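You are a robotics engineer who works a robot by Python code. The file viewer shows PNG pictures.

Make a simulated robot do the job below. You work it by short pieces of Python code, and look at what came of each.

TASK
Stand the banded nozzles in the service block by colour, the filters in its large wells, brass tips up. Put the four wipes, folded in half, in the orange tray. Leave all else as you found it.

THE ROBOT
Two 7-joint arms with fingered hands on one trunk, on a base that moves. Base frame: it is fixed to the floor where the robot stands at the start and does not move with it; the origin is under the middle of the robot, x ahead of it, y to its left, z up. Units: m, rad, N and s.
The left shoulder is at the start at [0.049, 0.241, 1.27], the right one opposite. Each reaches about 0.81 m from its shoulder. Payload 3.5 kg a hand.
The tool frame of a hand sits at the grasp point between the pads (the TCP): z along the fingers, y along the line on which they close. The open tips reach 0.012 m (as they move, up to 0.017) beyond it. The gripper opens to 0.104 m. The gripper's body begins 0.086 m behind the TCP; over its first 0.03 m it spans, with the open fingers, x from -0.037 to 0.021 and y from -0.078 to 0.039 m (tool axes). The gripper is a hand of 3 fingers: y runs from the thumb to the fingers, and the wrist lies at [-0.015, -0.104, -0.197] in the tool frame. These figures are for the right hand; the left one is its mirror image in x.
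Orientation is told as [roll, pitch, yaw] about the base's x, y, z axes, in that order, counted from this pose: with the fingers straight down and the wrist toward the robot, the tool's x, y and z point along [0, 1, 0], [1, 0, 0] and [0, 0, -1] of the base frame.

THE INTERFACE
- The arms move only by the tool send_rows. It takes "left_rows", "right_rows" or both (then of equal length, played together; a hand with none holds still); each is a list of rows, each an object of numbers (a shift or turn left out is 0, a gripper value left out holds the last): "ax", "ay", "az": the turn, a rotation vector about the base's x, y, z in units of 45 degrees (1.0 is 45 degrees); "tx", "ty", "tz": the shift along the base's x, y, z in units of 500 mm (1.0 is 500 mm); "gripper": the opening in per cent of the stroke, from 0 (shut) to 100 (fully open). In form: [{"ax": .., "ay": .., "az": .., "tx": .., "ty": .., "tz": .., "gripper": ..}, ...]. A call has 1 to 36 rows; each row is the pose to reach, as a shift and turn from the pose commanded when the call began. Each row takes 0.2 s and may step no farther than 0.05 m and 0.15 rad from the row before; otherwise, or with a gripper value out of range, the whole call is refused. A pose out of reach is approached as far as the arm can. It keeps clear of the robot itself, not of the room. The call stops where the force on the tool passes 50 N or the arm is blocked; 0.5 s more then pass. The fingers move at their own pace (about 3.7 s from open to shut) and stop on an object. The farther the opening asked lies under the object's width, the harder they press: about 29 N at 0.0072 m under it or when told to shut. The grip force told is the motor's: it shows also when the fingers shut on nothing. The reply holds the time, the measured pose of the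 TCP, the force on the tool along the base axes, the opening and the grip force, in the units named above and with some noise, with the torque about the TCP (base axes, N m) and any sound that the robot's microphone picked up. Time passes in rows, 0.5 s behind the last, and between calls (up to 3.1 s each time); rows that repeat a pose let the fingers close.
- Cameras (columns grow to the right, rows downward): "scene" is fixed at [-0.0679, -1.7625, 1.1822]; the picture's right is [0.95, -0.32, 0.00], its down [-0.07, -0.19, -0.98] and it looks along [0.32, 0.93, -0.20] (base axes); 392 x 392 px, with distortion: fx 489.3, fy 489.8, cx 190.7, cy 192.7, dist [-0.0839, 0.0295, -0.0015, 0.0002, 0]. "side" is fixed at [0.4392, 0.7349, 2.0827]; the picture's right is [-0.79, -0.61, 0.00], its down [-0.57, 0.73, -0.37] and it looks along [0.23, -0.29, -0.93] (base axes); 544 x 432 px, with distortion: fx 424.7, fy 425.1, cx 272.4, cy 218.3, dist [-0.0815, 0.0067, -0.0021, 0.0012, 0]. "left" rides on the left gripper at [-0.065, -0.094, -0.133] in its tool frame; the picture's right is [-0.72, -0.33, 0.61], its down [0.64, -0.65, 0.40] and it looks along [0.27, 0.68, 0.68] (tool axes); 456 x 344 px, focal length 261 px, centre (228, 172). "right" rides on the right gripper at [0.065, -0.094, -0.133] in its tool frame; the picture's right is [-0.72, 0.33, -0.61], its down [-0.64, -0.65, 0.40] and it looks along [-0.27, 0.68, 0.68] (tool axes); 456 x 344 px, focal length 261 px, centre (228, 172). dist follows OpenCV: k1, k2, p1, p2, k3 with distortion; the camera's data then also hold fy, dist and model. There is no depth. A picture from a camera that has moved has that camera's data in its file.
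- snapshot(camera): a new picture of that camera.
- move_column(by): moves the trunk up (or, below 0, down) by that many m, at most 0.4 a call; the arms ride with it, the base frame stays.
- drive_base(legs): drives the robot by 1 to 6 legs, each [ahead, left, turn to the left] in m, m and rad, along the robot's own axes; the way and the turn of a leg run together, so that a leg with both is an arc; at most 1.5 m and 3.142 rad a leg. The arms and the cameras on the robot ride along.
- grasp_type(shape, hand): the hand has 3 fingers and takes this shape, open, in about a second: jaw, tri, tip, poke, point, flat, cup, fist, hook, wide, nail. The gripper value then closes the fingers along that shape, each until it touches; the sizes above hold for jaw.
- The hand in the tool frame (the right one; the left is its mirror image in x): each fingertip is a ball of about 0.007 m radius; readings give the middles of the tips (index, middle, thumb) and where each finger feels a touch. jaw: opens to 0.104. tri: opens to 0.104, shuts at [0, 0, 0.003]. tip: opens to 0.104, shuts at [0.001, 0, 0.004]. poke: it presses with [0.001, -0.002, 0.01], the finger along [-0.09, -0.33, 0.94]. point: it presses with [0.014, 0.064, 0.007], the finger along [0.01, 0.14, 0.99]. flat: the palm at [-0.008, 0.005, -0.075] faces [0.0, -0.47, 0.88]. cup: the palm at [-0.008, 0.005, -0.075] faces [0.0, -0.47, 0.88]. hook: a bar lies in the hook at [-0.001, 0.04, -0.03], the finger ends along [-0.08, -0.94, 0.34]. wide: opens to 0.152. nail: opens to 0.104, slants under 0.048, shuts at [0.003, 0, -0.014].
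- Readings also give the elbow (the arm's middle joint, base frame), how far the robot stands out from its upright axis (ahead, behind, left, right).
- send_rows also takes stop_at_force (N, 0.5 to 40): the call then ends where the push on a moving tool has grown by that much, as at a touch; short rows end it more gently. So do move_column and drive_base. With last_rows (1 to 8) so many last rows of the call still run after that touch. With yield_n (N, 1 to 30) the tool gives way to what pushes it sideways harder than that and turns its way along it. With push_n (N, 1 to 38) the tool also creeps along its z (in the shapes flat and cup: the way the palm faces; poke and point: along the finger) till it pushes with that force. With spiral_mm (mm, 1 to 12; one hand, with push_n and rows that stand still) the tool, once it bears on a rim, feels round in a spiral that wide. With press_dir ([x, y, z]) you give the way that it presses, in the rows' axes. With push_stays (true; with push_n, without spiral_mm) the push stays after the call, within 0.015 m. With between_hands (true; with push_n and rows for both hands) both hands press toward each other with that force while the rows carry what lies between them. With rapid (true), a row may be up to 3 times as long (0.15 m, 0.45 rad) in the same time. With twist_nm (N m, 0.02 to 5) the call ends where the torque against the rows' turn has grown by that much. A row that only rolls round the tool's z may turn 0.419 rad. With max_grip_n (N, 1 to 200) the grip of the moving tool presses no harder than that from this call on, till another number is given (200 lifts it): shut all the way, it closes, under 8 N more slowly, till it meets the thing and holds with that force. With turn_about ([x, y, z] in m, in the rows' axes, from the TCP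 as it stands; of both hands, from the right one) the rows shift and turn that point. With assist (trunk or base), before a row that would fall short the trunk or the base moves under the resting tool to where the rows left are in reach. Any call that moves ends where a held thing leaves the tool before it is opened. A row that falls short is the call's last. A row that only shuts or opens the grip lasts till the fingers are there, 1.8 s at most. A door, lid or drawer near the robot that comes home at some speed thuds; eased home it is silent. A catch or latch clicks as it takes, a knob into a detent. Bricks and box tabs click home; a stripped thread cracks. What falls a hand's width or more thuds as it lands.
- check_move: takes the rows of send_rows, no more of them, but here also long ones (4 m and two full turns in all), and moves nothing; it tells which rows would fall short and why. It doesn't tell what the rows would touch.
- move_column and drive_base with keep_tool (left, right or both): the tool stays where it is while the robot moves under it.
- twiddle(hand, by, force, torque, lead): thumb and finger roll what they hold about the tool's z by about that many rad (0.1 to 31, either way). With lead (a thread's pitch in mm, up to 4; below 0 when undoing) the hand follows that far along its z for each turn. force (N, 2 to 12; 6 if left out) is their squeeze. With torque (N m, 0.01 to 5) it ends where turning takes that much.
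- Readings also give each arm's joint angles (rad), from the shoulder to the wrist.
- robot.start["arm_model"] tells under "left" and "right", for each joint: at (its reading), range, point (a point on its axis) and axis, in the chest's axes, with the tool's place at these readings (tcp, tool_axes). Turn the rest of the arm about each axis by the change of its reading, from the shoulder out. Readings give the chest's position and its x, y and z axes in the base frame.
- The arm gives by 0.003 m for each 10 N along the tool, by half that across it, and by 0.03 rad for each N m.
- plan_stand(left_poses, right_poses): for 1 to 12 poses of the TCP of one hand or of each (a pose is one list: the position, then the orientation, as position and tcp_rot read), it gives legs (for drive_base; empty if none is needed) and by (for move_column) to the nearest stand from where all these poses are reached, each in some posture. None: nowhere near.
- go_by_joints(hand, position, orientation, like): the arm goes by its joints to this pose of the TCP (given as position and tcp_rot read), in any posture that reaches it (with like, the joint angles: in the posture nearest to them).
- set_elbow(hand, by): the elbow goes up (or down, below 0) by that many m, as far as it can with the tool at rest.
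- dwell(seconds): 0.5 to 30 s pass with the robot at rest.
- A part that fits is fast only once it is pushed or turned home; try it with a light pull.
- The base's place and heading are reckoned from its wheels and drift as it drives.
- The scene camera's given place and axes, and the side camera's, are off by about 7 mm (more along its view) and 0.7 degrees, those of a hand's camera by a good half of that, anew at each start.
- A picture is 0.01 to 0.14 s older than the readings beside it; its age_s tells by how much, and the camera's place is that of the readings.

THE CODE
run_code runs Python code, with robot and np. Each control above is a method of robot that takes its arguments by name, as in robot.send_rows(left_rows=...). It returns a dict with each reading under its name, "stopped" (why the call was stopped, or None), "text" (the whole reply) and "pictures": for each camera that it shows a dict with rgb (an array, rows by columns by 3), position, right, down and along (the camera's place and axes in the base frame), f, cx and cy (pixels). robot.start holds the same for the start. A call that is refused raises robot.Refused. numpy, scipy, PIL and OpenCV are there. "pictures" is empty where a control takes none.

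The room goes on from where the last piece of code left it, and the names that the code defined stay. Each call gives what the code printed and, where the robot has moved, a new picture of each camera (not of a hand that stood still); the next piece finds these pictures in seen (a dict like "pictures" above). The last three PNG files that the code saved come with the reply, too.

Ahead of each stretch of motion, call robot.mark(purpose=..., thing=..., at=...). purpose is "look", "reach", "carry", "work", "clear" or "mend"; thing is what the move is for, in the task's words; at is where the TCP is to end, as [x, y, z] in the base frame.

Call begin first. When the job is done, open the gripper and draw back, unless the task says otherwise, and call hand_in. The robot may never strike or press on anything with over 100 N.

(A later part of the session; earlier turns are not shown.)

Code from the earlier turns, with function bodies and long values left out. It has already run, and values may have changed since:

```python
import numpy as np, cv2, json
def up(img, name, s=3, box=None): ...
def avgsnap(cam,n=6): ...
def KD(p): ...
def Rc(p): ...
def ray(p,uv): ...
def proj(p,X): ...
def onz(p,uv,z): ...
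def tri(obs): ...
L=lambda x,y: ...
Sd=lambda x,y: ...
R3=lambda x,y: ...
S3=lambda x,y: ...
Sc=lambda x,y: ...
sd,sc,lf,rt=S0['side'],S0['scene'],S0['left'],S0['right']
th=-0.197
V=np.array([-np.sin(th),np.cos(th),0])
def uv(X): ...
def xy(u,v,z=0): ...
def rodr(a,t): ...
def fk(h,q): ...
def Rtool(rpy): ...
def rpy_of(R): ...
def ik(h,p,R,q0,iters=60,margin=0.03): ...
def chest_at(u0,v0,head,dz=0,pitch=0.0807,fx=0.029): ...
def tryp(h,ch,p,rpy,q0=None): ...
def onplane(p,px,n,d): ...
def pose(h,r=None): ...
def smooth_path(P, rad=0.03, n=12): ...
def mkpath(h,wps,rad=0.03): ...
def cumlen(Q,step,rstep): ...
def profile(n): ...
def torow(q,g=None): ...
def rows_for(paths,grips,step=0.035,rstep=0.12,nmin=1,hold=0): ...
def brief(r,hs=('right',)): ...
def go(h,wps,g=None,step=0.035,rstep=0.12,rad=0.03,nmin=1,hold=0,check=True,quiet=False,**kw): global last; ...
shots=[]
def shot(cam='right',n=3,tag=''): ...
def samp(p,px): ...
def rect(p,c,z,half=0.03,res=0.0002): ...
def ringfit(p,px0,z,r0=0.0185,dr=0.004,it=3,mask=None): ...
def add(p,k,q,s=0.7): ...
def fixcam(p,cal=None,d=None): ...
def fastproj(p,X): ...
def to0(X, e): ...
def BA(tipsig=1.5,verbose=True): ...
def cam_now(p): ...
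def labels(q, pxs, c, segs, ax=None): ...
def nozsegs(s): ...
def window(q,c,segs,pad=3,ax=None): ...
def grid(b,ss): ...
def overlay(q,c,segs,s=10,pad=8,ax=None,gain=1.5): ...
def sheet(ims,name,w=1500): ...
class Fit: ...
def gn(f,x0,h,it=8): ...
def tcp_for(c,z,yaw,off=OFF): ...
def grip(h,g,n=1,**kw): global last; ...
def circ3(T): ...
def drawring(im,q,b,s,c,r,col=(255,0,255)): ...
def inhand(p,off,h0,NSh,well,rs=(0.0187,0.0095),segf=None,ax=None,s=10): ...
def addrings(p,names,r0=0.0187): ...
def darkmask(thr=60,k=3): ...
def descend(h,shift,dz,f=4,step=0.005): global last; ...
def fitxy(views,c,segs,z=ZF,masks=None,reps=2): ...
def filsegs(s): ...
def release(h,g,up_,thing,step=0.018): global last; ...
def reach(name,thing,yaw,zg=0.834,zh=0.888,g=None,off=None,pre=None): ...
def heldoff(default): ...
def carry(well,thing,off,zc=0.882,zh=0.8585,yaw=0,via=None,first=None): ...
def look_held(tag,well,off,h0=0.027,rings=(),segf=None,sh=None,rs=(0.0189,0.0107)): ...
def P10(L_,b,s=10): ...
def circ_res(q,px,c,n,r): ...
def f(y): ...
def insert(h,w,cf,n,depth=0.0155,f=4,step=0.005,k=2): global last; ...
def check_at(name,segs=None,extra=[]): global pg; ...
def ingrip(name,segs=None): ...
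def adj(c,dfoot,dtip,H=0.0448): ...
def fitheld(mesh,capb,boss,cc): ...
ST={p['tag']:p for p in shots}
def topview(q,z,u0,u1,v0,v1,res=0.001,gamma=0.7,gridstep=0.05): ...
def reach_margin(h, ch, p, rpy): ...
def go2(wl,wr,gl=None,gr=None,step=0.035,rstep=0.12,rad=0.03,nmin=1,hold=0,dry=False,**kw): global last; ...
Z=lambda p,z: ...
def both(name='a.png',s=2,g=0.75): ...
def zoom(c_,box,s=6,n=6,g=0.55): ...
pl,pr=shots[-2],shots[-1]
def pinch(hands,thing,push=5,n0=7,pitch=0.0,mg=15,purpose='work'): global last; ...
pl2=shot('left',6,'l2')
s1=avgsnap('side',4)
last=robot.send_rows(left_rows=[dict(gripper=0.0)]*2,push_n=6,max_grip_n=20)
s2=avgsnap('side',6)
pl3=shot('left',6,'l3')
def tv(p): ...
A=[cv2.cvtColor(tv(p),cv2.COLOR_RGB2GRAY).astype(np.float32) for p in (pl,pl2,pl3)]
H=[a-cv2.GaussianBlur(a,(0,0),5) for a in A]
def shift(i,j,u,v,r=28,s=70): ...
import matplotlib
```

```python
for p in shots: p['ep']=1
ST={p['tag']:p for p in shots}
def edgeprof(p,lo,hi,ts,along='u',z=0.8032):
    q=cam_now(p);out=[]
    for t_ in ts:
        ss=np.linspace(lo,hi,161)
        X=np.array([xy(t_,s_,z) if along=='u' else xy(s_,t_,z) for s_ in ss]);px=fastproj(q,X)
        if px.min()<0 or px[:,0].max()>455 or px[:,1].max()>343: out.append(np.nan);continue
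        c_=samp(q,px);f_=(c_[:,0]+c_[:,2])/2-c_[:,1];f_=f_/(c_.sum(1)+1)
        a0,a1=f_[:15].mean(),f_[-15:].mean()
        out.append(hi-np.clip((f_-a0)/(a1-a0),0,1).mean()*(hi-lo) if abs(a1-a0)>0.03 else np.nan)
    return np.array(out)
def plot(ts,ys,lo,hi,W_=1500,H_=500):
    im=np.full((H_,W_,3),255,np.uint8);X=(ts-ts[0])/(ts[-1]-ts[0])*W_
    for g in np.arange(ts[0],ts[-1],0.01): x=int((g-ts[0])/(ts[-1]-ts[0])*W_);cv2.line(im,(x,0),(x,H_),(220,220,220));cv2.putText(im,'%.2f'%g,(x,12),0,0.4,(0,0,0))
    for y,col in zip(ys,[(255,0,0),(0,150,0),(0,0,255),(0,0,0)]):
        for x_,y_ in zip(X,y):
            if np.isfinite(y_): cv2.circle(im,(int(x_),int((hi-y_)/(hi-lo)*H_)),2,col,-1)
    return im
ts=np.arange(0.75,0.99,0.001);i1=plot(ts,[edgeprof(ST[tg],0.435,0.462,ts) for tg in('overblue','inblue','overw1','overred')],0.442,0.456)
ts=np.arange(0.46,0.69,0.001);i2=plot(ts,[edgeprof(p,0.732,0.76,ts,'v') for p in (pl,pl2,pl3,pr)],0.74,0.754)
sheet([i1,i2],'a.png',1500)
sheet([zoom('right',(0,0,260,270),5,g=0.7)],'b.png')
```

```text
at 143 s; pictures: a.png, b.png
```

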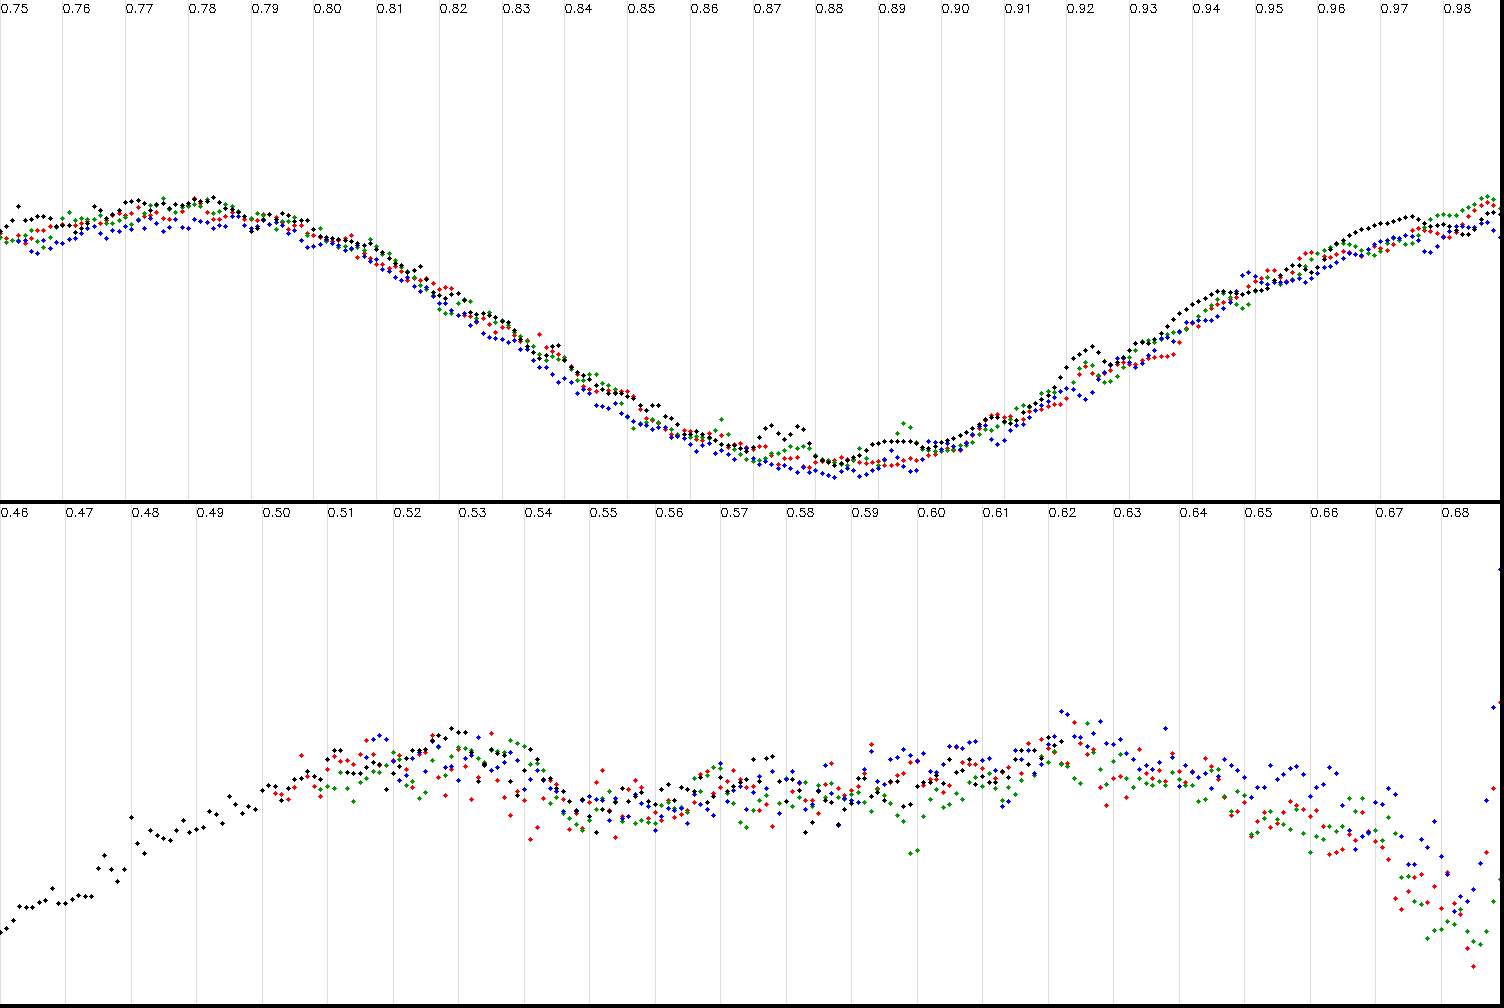

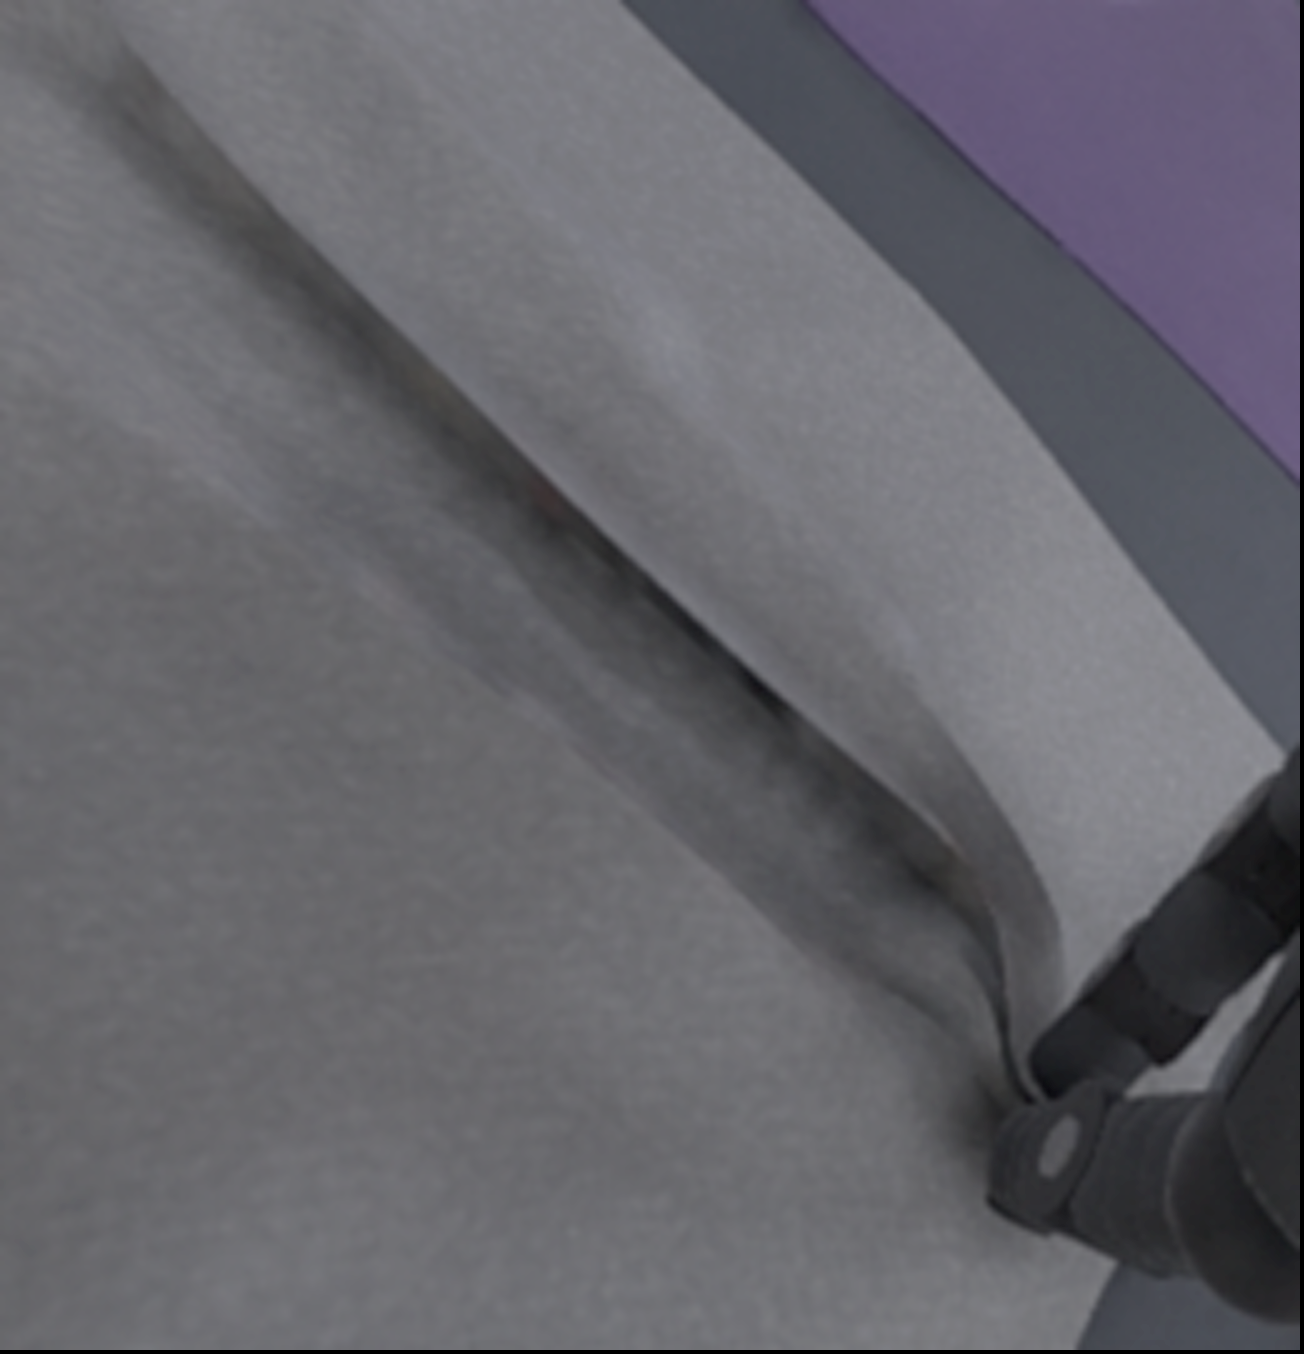

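```python
p0=pose('left')[0]
robot.mark(purpose='mend',thing='white wipe',at=list(map(float,p0+[0,0,0.022])))
rows=[torow([0,0,0.008,0,0,0]),torow([0,0,0.016,0,0,0]),torow([0,0,0.022,0,0,0],55)]+[torow([0,0,0.022,0,0,0],55)]
last=robot.send_rows(left_rows=rows); brief(last,('left',))
pl4=shot('left',6,'l4');pl4['ep']=1;pr4=shot('right',6,'r4');pr4['ep']=1
s2=avgsnap('side',6); s2['cam']='side'; s2['ep']=0
sheet([topview(cam_now(pl4),0.8032,0.5,0.72,0.52,0.72,0.0004,gamma=0.8,gridstep=0.02),topview(cam_now(pr4),0.8032,0.5,0.72,0.44,0.66,0.0004,gamma=0.8,gridstep=0.02),topview(cam_now(s2),0.8032,0.5,0.72,0.44,0.72,0.0004,gamma=0.8,gridstep=0.02)],'a.png',2000)
sheet([zoom('left',(170,0,456,290),4,g=0.8)],'b.png')
```

```text
t 144.6 stopped: None
left uvz [0.589  0.6685 0.8321] rot [0.004, 0.019, -0.29] F [0.4, -0.3, -0.6] open 0.0519 grip 0.0 elbow [0.2317 0.7906 0.993 ]
  > left joints allow a turn about the tool's z of: [3.84, -0.873]
at 145 s; pictures: scene, left, side, a.png, b.png
```

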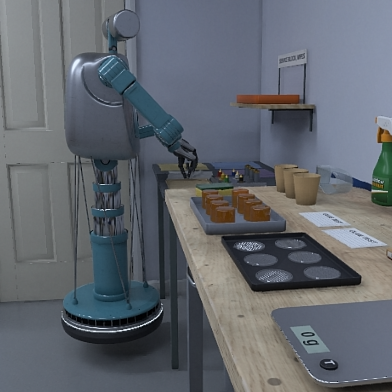

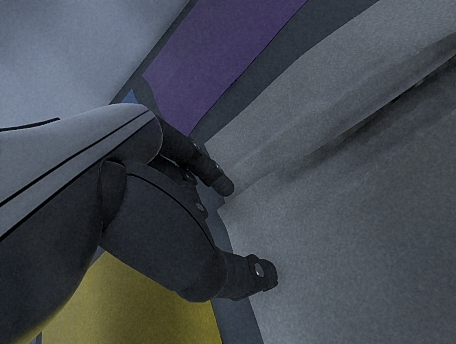

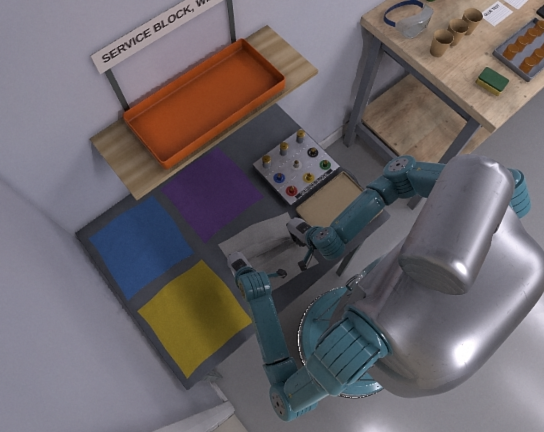

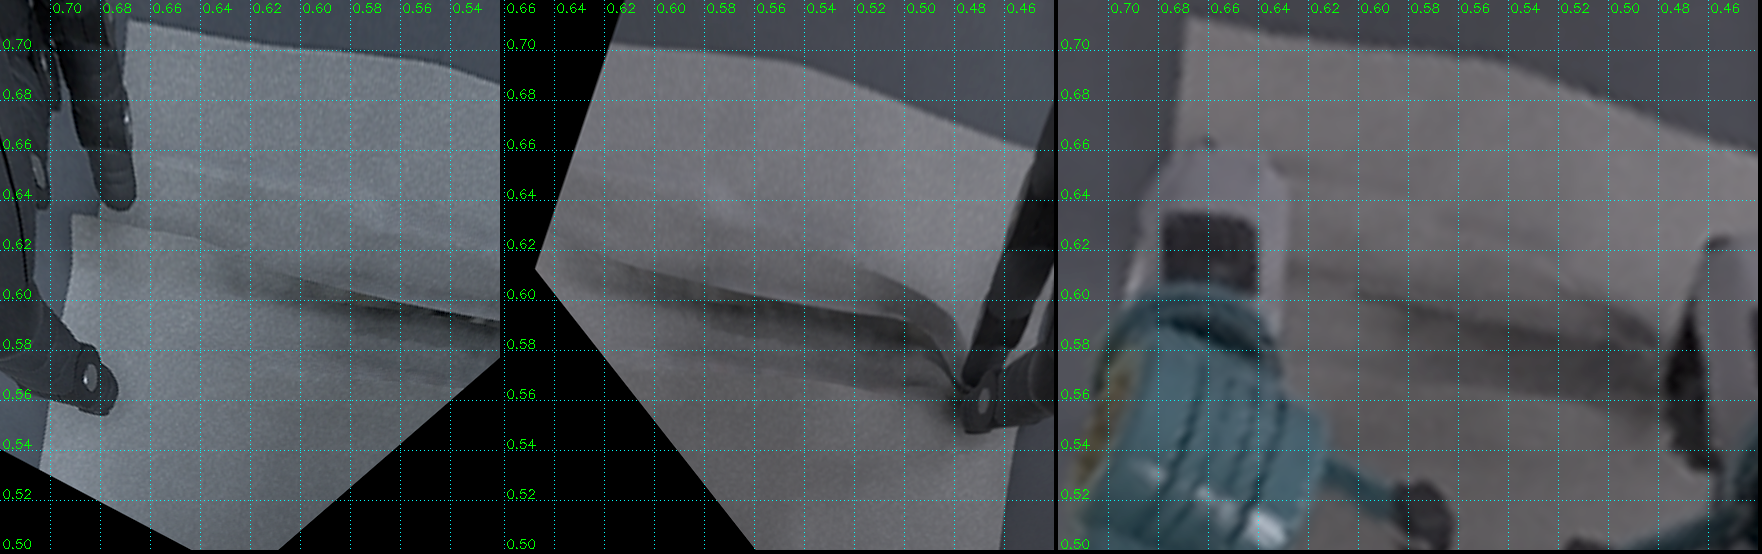

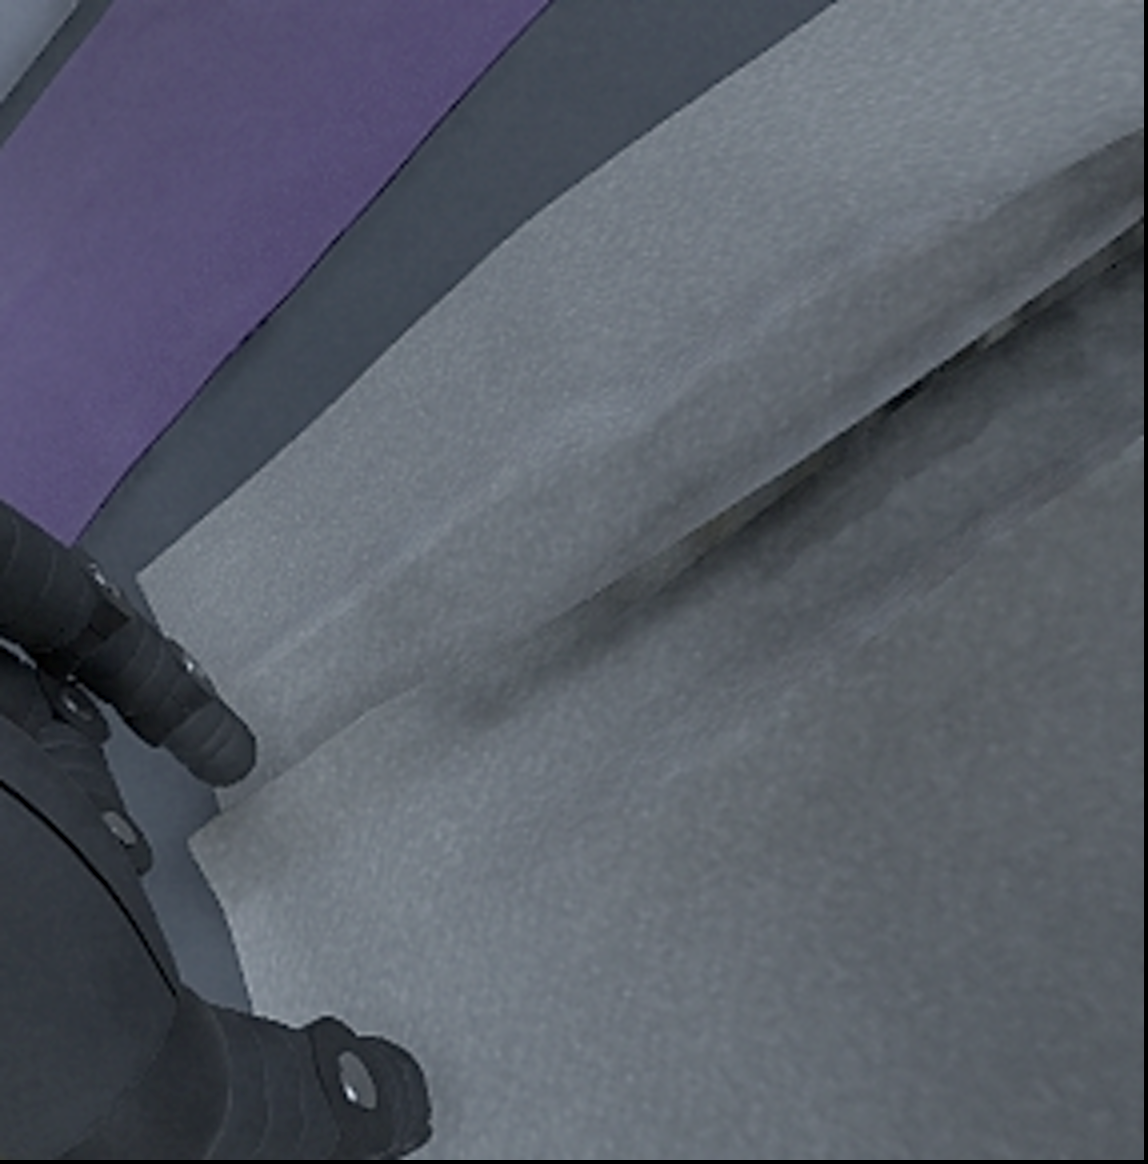

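```python
PL=xy(0.612,0.665)
robot.mark(purpose='mend',thing='white wipe',at=list(map(float,Z(PL,0.813))))
go2([(Z(PL,0.828),[0,0.006,th-0.16]),(Z(PL,0.815),None)],None,58,None,nmin=4,rad=0.01)
last=robot.send_rows(left_rows=[{'tz':0.0}]*6,push_n=4,push_stays=True); brief(last,('left',)); print(last['left_fingertips'],last['left_ft_torque'])
pl5=shot('left',6,'l5');pl5['ep']=1; z1=zoom('left',(170,130,310,290))
last=robot.send_rows(left_rows=[dict(gripper=0.0)]*2,push_n=4,max_grip_n=15); brief(last,('left',)); print(last['left_fingertips'],last['left_ft_torque'])
pl6=shot('left',6,'l6');pl6['ep']=1
sheet([z1,zoom('left',(170,130,310,290))],'a.png',2000)
def tv(p): return topview(cam_now(p),0.8032,0.48,0.74,0.52,0.72,0.0004,gamma=1,gridstep=0)
A=[cv2.cvtColor(tv(p),cv2.COLOR_RGB2GRAY).astype(np.float32) for p in (pl4,pl5,pl6)]
H=[a-cv2.GaussianBlur(a,(0,0),5) for a in A]
for u,v in[(0.54,0.66),(0.56,0.635),(0.59,0.635),(0.65,0.635),(0.68,0.635)]: print(u,v,shift(0,1,u,v),shift(1,2,u,v,s=90))
```

```text
t 145.8 stopped: None
left uvz [0.6125 0.6655 0.8153] rot [0.0, 0.012, -0.358] F [-0.5, -0.2, 0.8] open 0.0594 grip 0.1 elbow [0.2521 0.7906 0.993 ]
right uvz [0.5667 0.4712 0.8131] rot [0.009, -0.023, -0.288] F [0.3, 1.4, 5.3] open 0.002 grip 14.7 elbow [0.4541 0.1875 1.049 ]
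  > left joints allow a turn about the tool's z of: [3.665, -0.873]
t 147.2 stopped: None
left uvz [0.6127 0.6654 0.8123] rot [0.0, 0.004, -0.358] F [-1.1, 0.6, 4.3] open 0.0589 grip 0.1 elbow [0.2502 0.7902 0.993 ]
  > left_mean force: [-0.49, 0.05, 2.25]
  > right_mean force: [0.33, 1.56, 5.58]
  > left joints allow a turn about the tool's z of: [3.665, -0.873]
[[0.0002, 0.0368, 0.0043], [0.0089, -0.0043, -0.0469], [-0.0007, -0.0381, 0.0032]] [-0.11, -0.16, -0.01]
t 152.5 stopped: None
left uvz [0.6124 0.6648 0.8126] rot [-0.002, 0.007, -0.358] F [-0.8, 0.5, 3.1] open 0.0101 grip 15.0 elbow [0.2502 0.7902 0.992 ]
  > left_mean force: [-0.35, 0.07, 2.41]
  > right_mean force: [0.28, 1.53, 5.67]
  > left joints allow a turn about the tool's z of: [3.665, -0.873]
[[-0.001, 0.0232, 0.0031], [0.0091, -0.0027, -0.053], [-0.0017, 0.0093, -0.0018]] [-0.05, -0.03, 0.01]
0.54 0.66 (0.19, 0.0, 0.0) (1.0, -36.0, 5.2)
0.56 0.635 (0.82, 0.0, 0.0) (0.5, 11.2, -0.8)
0.59 0.635 (0.85, 0.0, 0.0) (0.23, 12.0, -3.2)
0.65 0.635 (0.32, -2.0, 0.0) (0.19, -3.2, 0.8)
0.68 0.635 (0.7, 0.8, 0.0) (0.64, -4.8, 2.4)
at 153 s; pictures: scene, left, side, a.png
```

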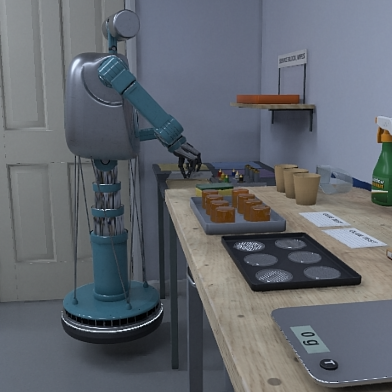

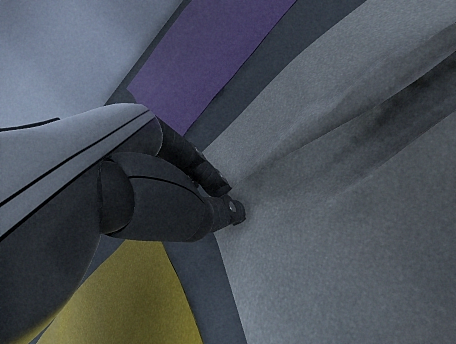

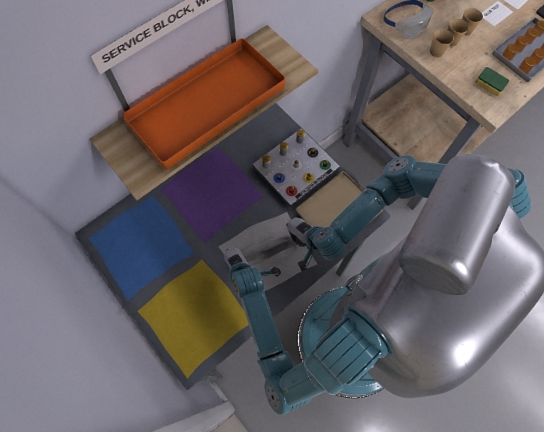

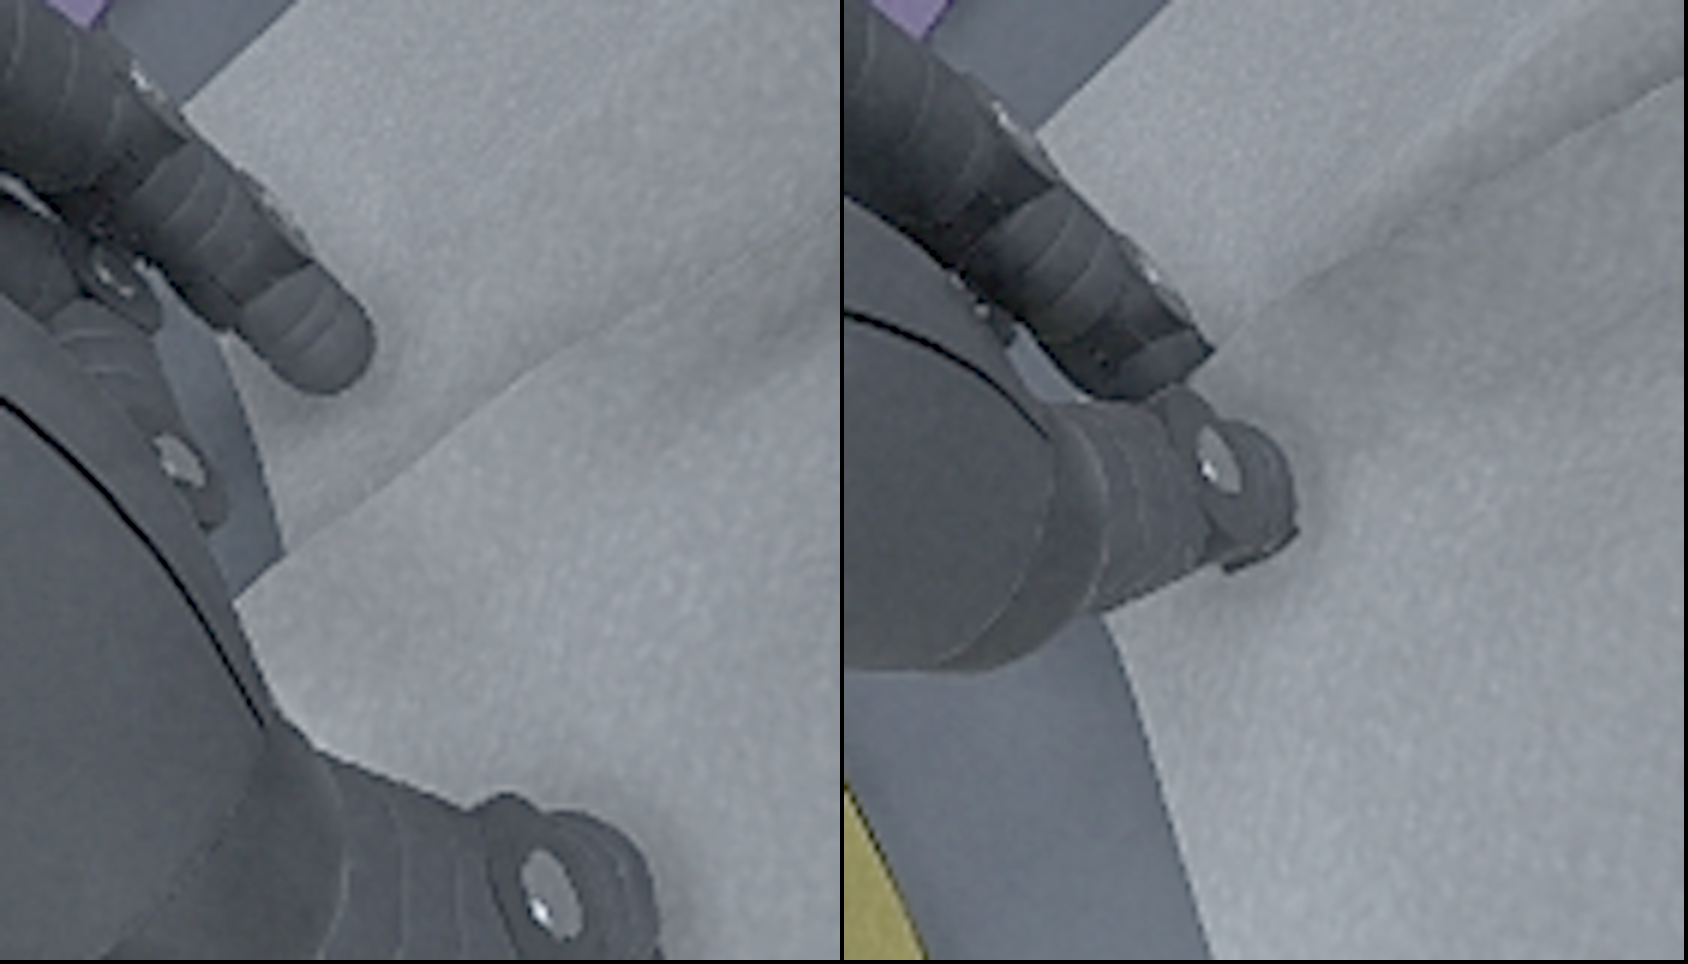

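```python
pL=pose('left')[0];pR=pose('right')[0]
tL=xy(0.664,0.668,0.96);tR=xy(0.688,0.471,0.96)
robot.mark(purpose='work',thing='white wipe',at=list(map(float,tR)))
go2([(pL+[0,0,0.04],None),(tL,[0,0,th])],[(pR+[0,0,0.04],None),(tR,[0,0,th])],step=0.016,rad=0.025)
print(last['left_fingertips'],last['right_fingertips'])
both(); sheet([zoom('side',(170,150,340,320),5,g=0.7),zoom('scene',(150,100,260,200),8,g=0.7)],'b.png',2000)
```

```text
t 156.0 stopped: None
left uvz [0.6643 0.6687 0.9586] rot [-0.002, 0.003, -0.199] F [-0.6, 0.2, -0.2] open 0.0093 grip 15.0 elbow [0.3439 0.7804 1.008 ]
right uvz [0.6878 0.4701 0.9574] rot [-0.003, -0.005, -0.195] F [-0.6, 0.6, -0.1] open 0.0017 grip 14.9 elbow [0.5159 0.1845 1.13  ]
  > left joints allow a turn about the tool's z of: [3.665, -1.047]
  > right joints allow a turn about the tool's z of: [1.222, -2.269]
[[-0.0015, 0.0229, 0.0034], [0.0086, -0.0012, -0.0567], [-0.0012, 0.0091, -0.0002]] [[0.0011, -0.0011, 0.0033], [-0.0091, -0.0015, -0.0594], [-0.0004, -0.0134, 0.0029]]
at 157 s; pictures: scene, right, left, side, a.png, b.png
```

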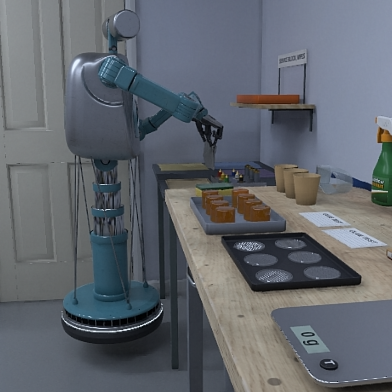

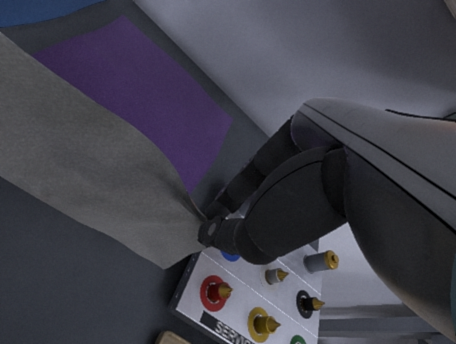

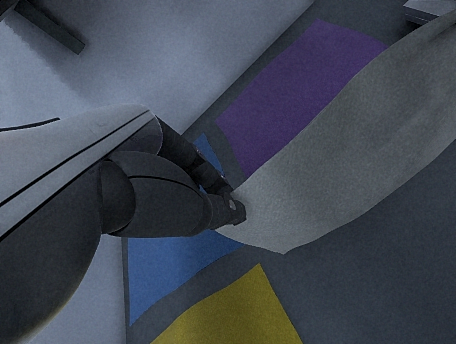

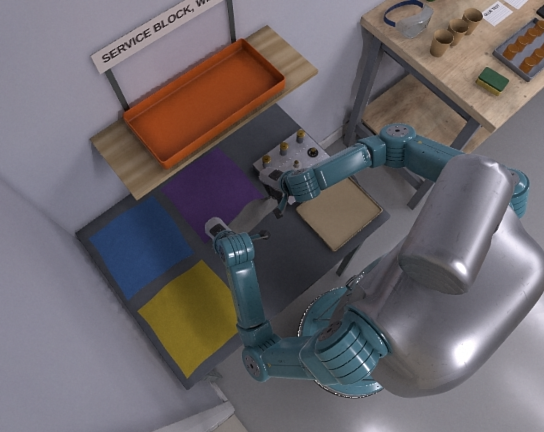

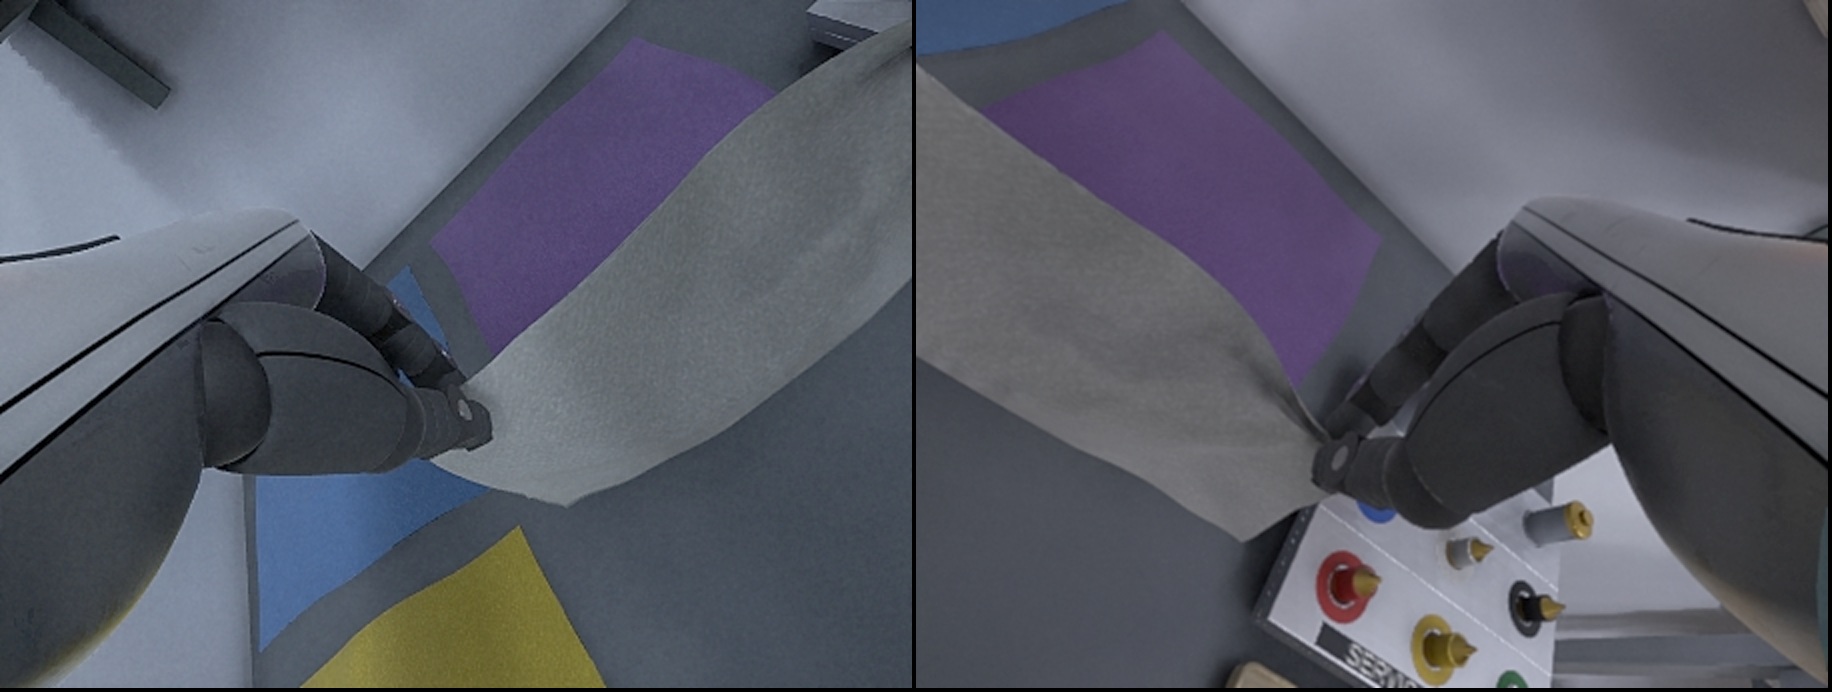

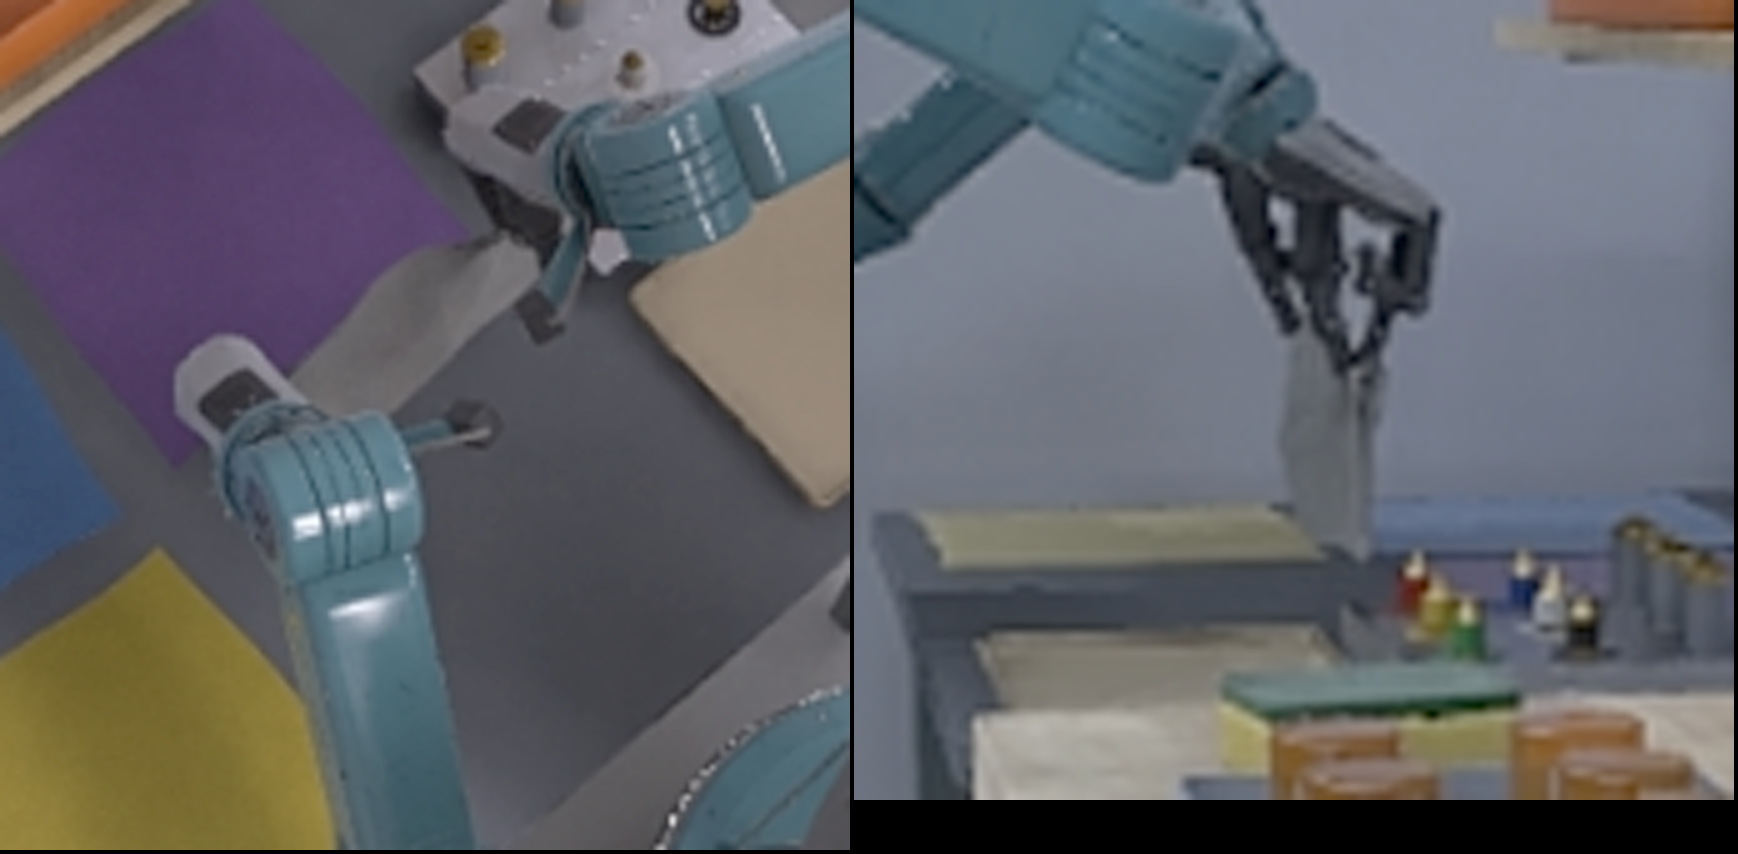

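```python
q=cam_now(sd)
for n_,px in dict(frame=(130+523/5,330+400/5),leaf=(130+560/5,330+470/5),skirt=(130+455/5,330+310/5)).items(): print(n_,uv(onz(q,px,0)))
bx,by,bh=last['robot x, y, heading']
d=rodr([0,0,1],-bh)@(xy(0.256,0.502)-[bx,by,0]); print(d)
robot.mark(purpose='carry',thing='white wipe',at=list(map(float,xy(0.89,0.39,1.16))))
last=robot.drive_base(legs=[[float(d[0]),float(d[1]),0.0]]); brief(last,('left','right')); print(uv(last['robot x, y, heading'][:2]),last['robot x, y, heading'],last['stands out'])
both()
```

```text
frame [0.3043 1.0114 0.    ]
leaf [0.2364 1.0235 0.    ]
skirt [0.4053 1.0103 0.    ]
[0.0654 0.0762 0.    ]
t 158.5 stopped: None
left uvz [0.7304 0.7436 0.9585] rot [-0.002, 0.003, -0.201] F [0.3, -0.1, 0.2] open 0.0093 grip 14.5 elbow [0.4102 0.8569 1.008 ]
right uvz [0.753  0.545  0.9567] rot [-0.007, 0.0, -0.199] F [-0.1, 0.4, 0.1] open 0.0017 grip 15.2 elbow [0.5802 0.2606 1.13  ]
[0.2585 0.5033 0.    ] [0.352, 0.443, -0.19] [0.54, 0.24, 0.42, 0.31]
at 159 s; pictures: scene, right, left, side, a.png
```

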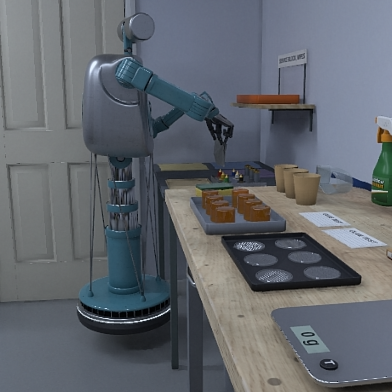

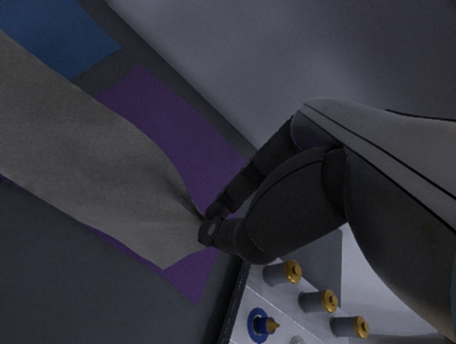

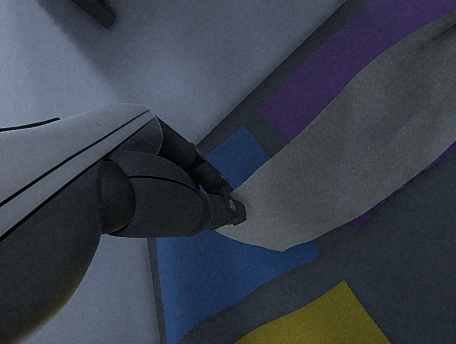

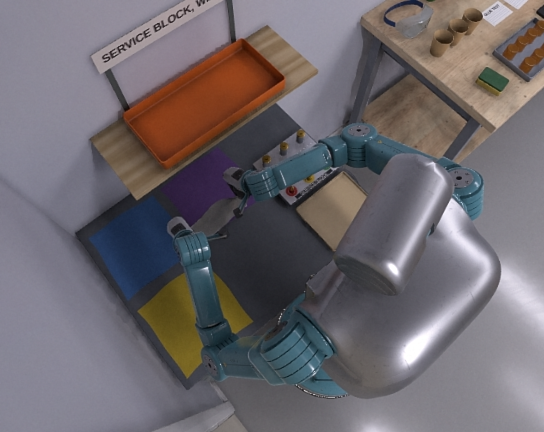

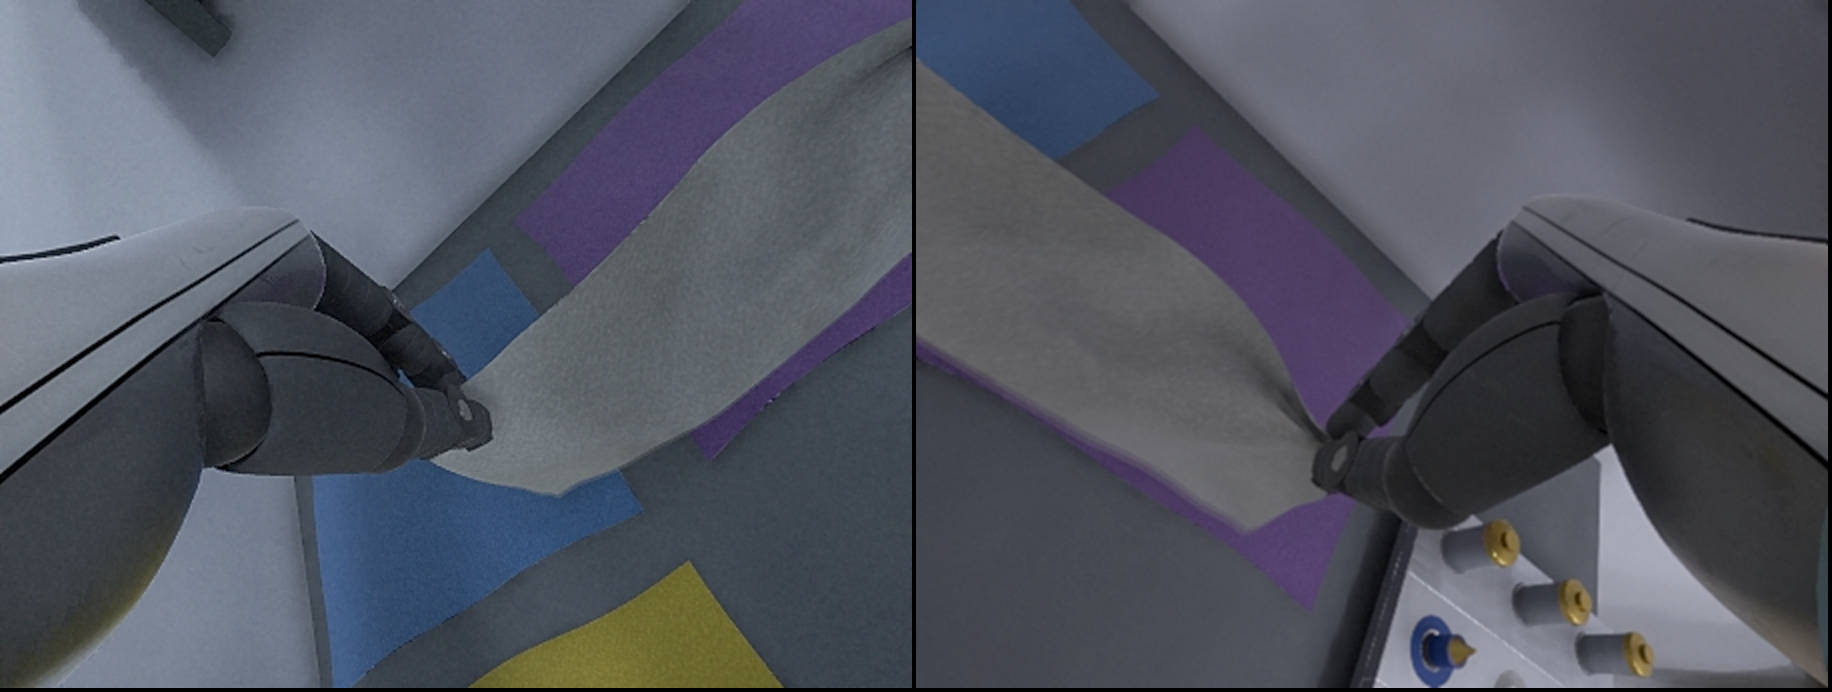

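```python
pl,pr=shots[-2],shots[-1]
H2=lambda x,y:(x/2-.5,y/2-.5)
for nm,p,px in [('purple FL',pl,H2(516,220)),('purple NL',pl,H2(710,459)),('blue FR',pl,H2(490,249)),('blue NR',pl,H2(642,511)),('yellow FR',pl,H2(689,562)),('purple FL',pr,H2(1197-916,127)),('purple NR',pr,H2(1312-916,610)),('blue FR',pr,H2(1160-916,97))]:
    print(nm,uv(onz(cam_now(p),px,0.8032)))
def pinchpt(h):
    T=np.array(last[h+'_fingertips']); return (T[0]+T[2])/2
PP={h:pinchpt(h) for h in('left','right')}
cur={h:pose(h)[0]+pose(h)[1]@PP[h] for h in PP}; print({h:uv(c_) for h,c_ in cur.items()})
def line_wps(pts,sep,yl=0.0,yr=0.0):
    out={'left':[],'right':[]}
    for u_,v_,z_,pit in pts:
        for h,sg,y_ in(('left',1,yl),('right',-1,yr)):
            R=rodr(V,pit)@Rtool([0,0,th+y_]); out[h].append((xy(u_,v_+sg*sep/2,z_)-R@PP[h],R))
    return out['left'],out['right']
wl,wr=line_wps([(0.735,0.60,1.08,-0.15),(0.75,0.51,1.305,-0.45),(0.94,0.487,1.305,-0.5)],0.201)
rows=go2(wl,wr,step=0.032,rad=0.06,dry=True)
wl2,wr2=line_wps([(0.735,0.60,1.08,-0.15),(0.75,0.51,1.305,-0.45),(1.0,0.487,1.305,-0.5),(1.0,0.487,1.24,-0.45),(0.888,0.487,1.158,-0.1)],0.201)
rows=go2(wl2,wr2,step=0.04,rad=0.03,dry=True)
```

```text
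purple FL [0.9917 0.6963 0.8032]
purple NL [0.7413 0.6973 0.8032]
blue FR [0.9872 0.7284 0.8032]
blue NR [0.7389 0.7421 0.8032]
yellow FR [0.7065 0.7363 0.8032]
purple FL [0.9926 0.697  0.8032]
purple NR [0.7467 0.45   0.8032]
blue FR [0.989  0.7283 0.8032]
{'left': array([0.7464, 0.7422, 0.9569]), 'right': array([0.7457, 0.5454, 0.9536])}
19 every row is in reach
left fingertips at the last pose, as now bent (base frame): [[1.044, 0.391, 1.307], [0.996, 0.41, 1.349], [1.03, 0.394, 1.303]]
right fingertips at the last pose, as now bent (base frame): [[1.003, 0.195, 1.308], [0.971, 0.19, 1.362], [0.991, 0.195, 1.302]]
22 every row is in reach
left fingertips at the last pose, as now bent (base frame): [[0.993, 0.401, 1.157], [0.965, 0.417, 1.215], [0.978, 0.404, 1.159]]
right fingertips at the last pose, as now bent (base frame): [[0.953, 0.205, 1.159], [0.943, 0.196, 1.221], [0.939, 0.206, 1.158]]
at 160 s; pictures: scene, side
```

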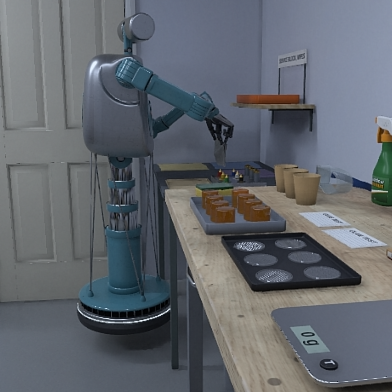

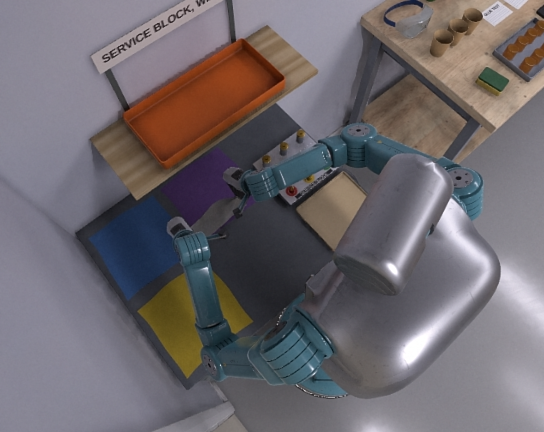

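```python
robot.mark(purpose='carry',thing='white wipe',at=list(map(float,xy(0.89,0.39,1.16))))
go2(wl,wr,step=0.032,rad=0.06)
print(last['left_fingertips'],last['right_fingertips'],last['stands out'])
both(); sheet([zoom('side',(100,20,320,240),4,g=0.8),zoom('scene',(200,40,330,140),7,g=0.8)],'b.png',2000)
```

```text
t 164.0 stopped: None
left uvz [0.9247 0.5891 1.2993] rot [-0.002, -0.496, -0.195] F [2.0, 1.3, 0.2] open 0.009 grip 14.5 elbow [0.602  0.8105 1.293 ]
right uvz [0.9445 0.3861 1.3113] rot [-0.002, -0.497, -0.195] F [-0.6, 0.7, -0.8] open 0.0017 grip 15.0 elbow [0.5982 0.1755 1.315 ]
  > left joints allow a turn about the tool's z of: [1.571, -1.222]
  > right joints allow a turn about the tool's z of: [1.222, -1.396]
[[-0.0007, 0.022, 0.0038], [0.0086, -0.0012, -0.0567], [-0.0016, 0.009, -0.0007]] [[0.0023, 0.0006, 0.0028], [-0.0091, -0.0015, -0.0594], [0.0, -0.0139, 0.0015]] [0.7, 0.24, 0.38, 0.41]
at 165 s; pictures: scene, right, left, side, a.png, b.png
```

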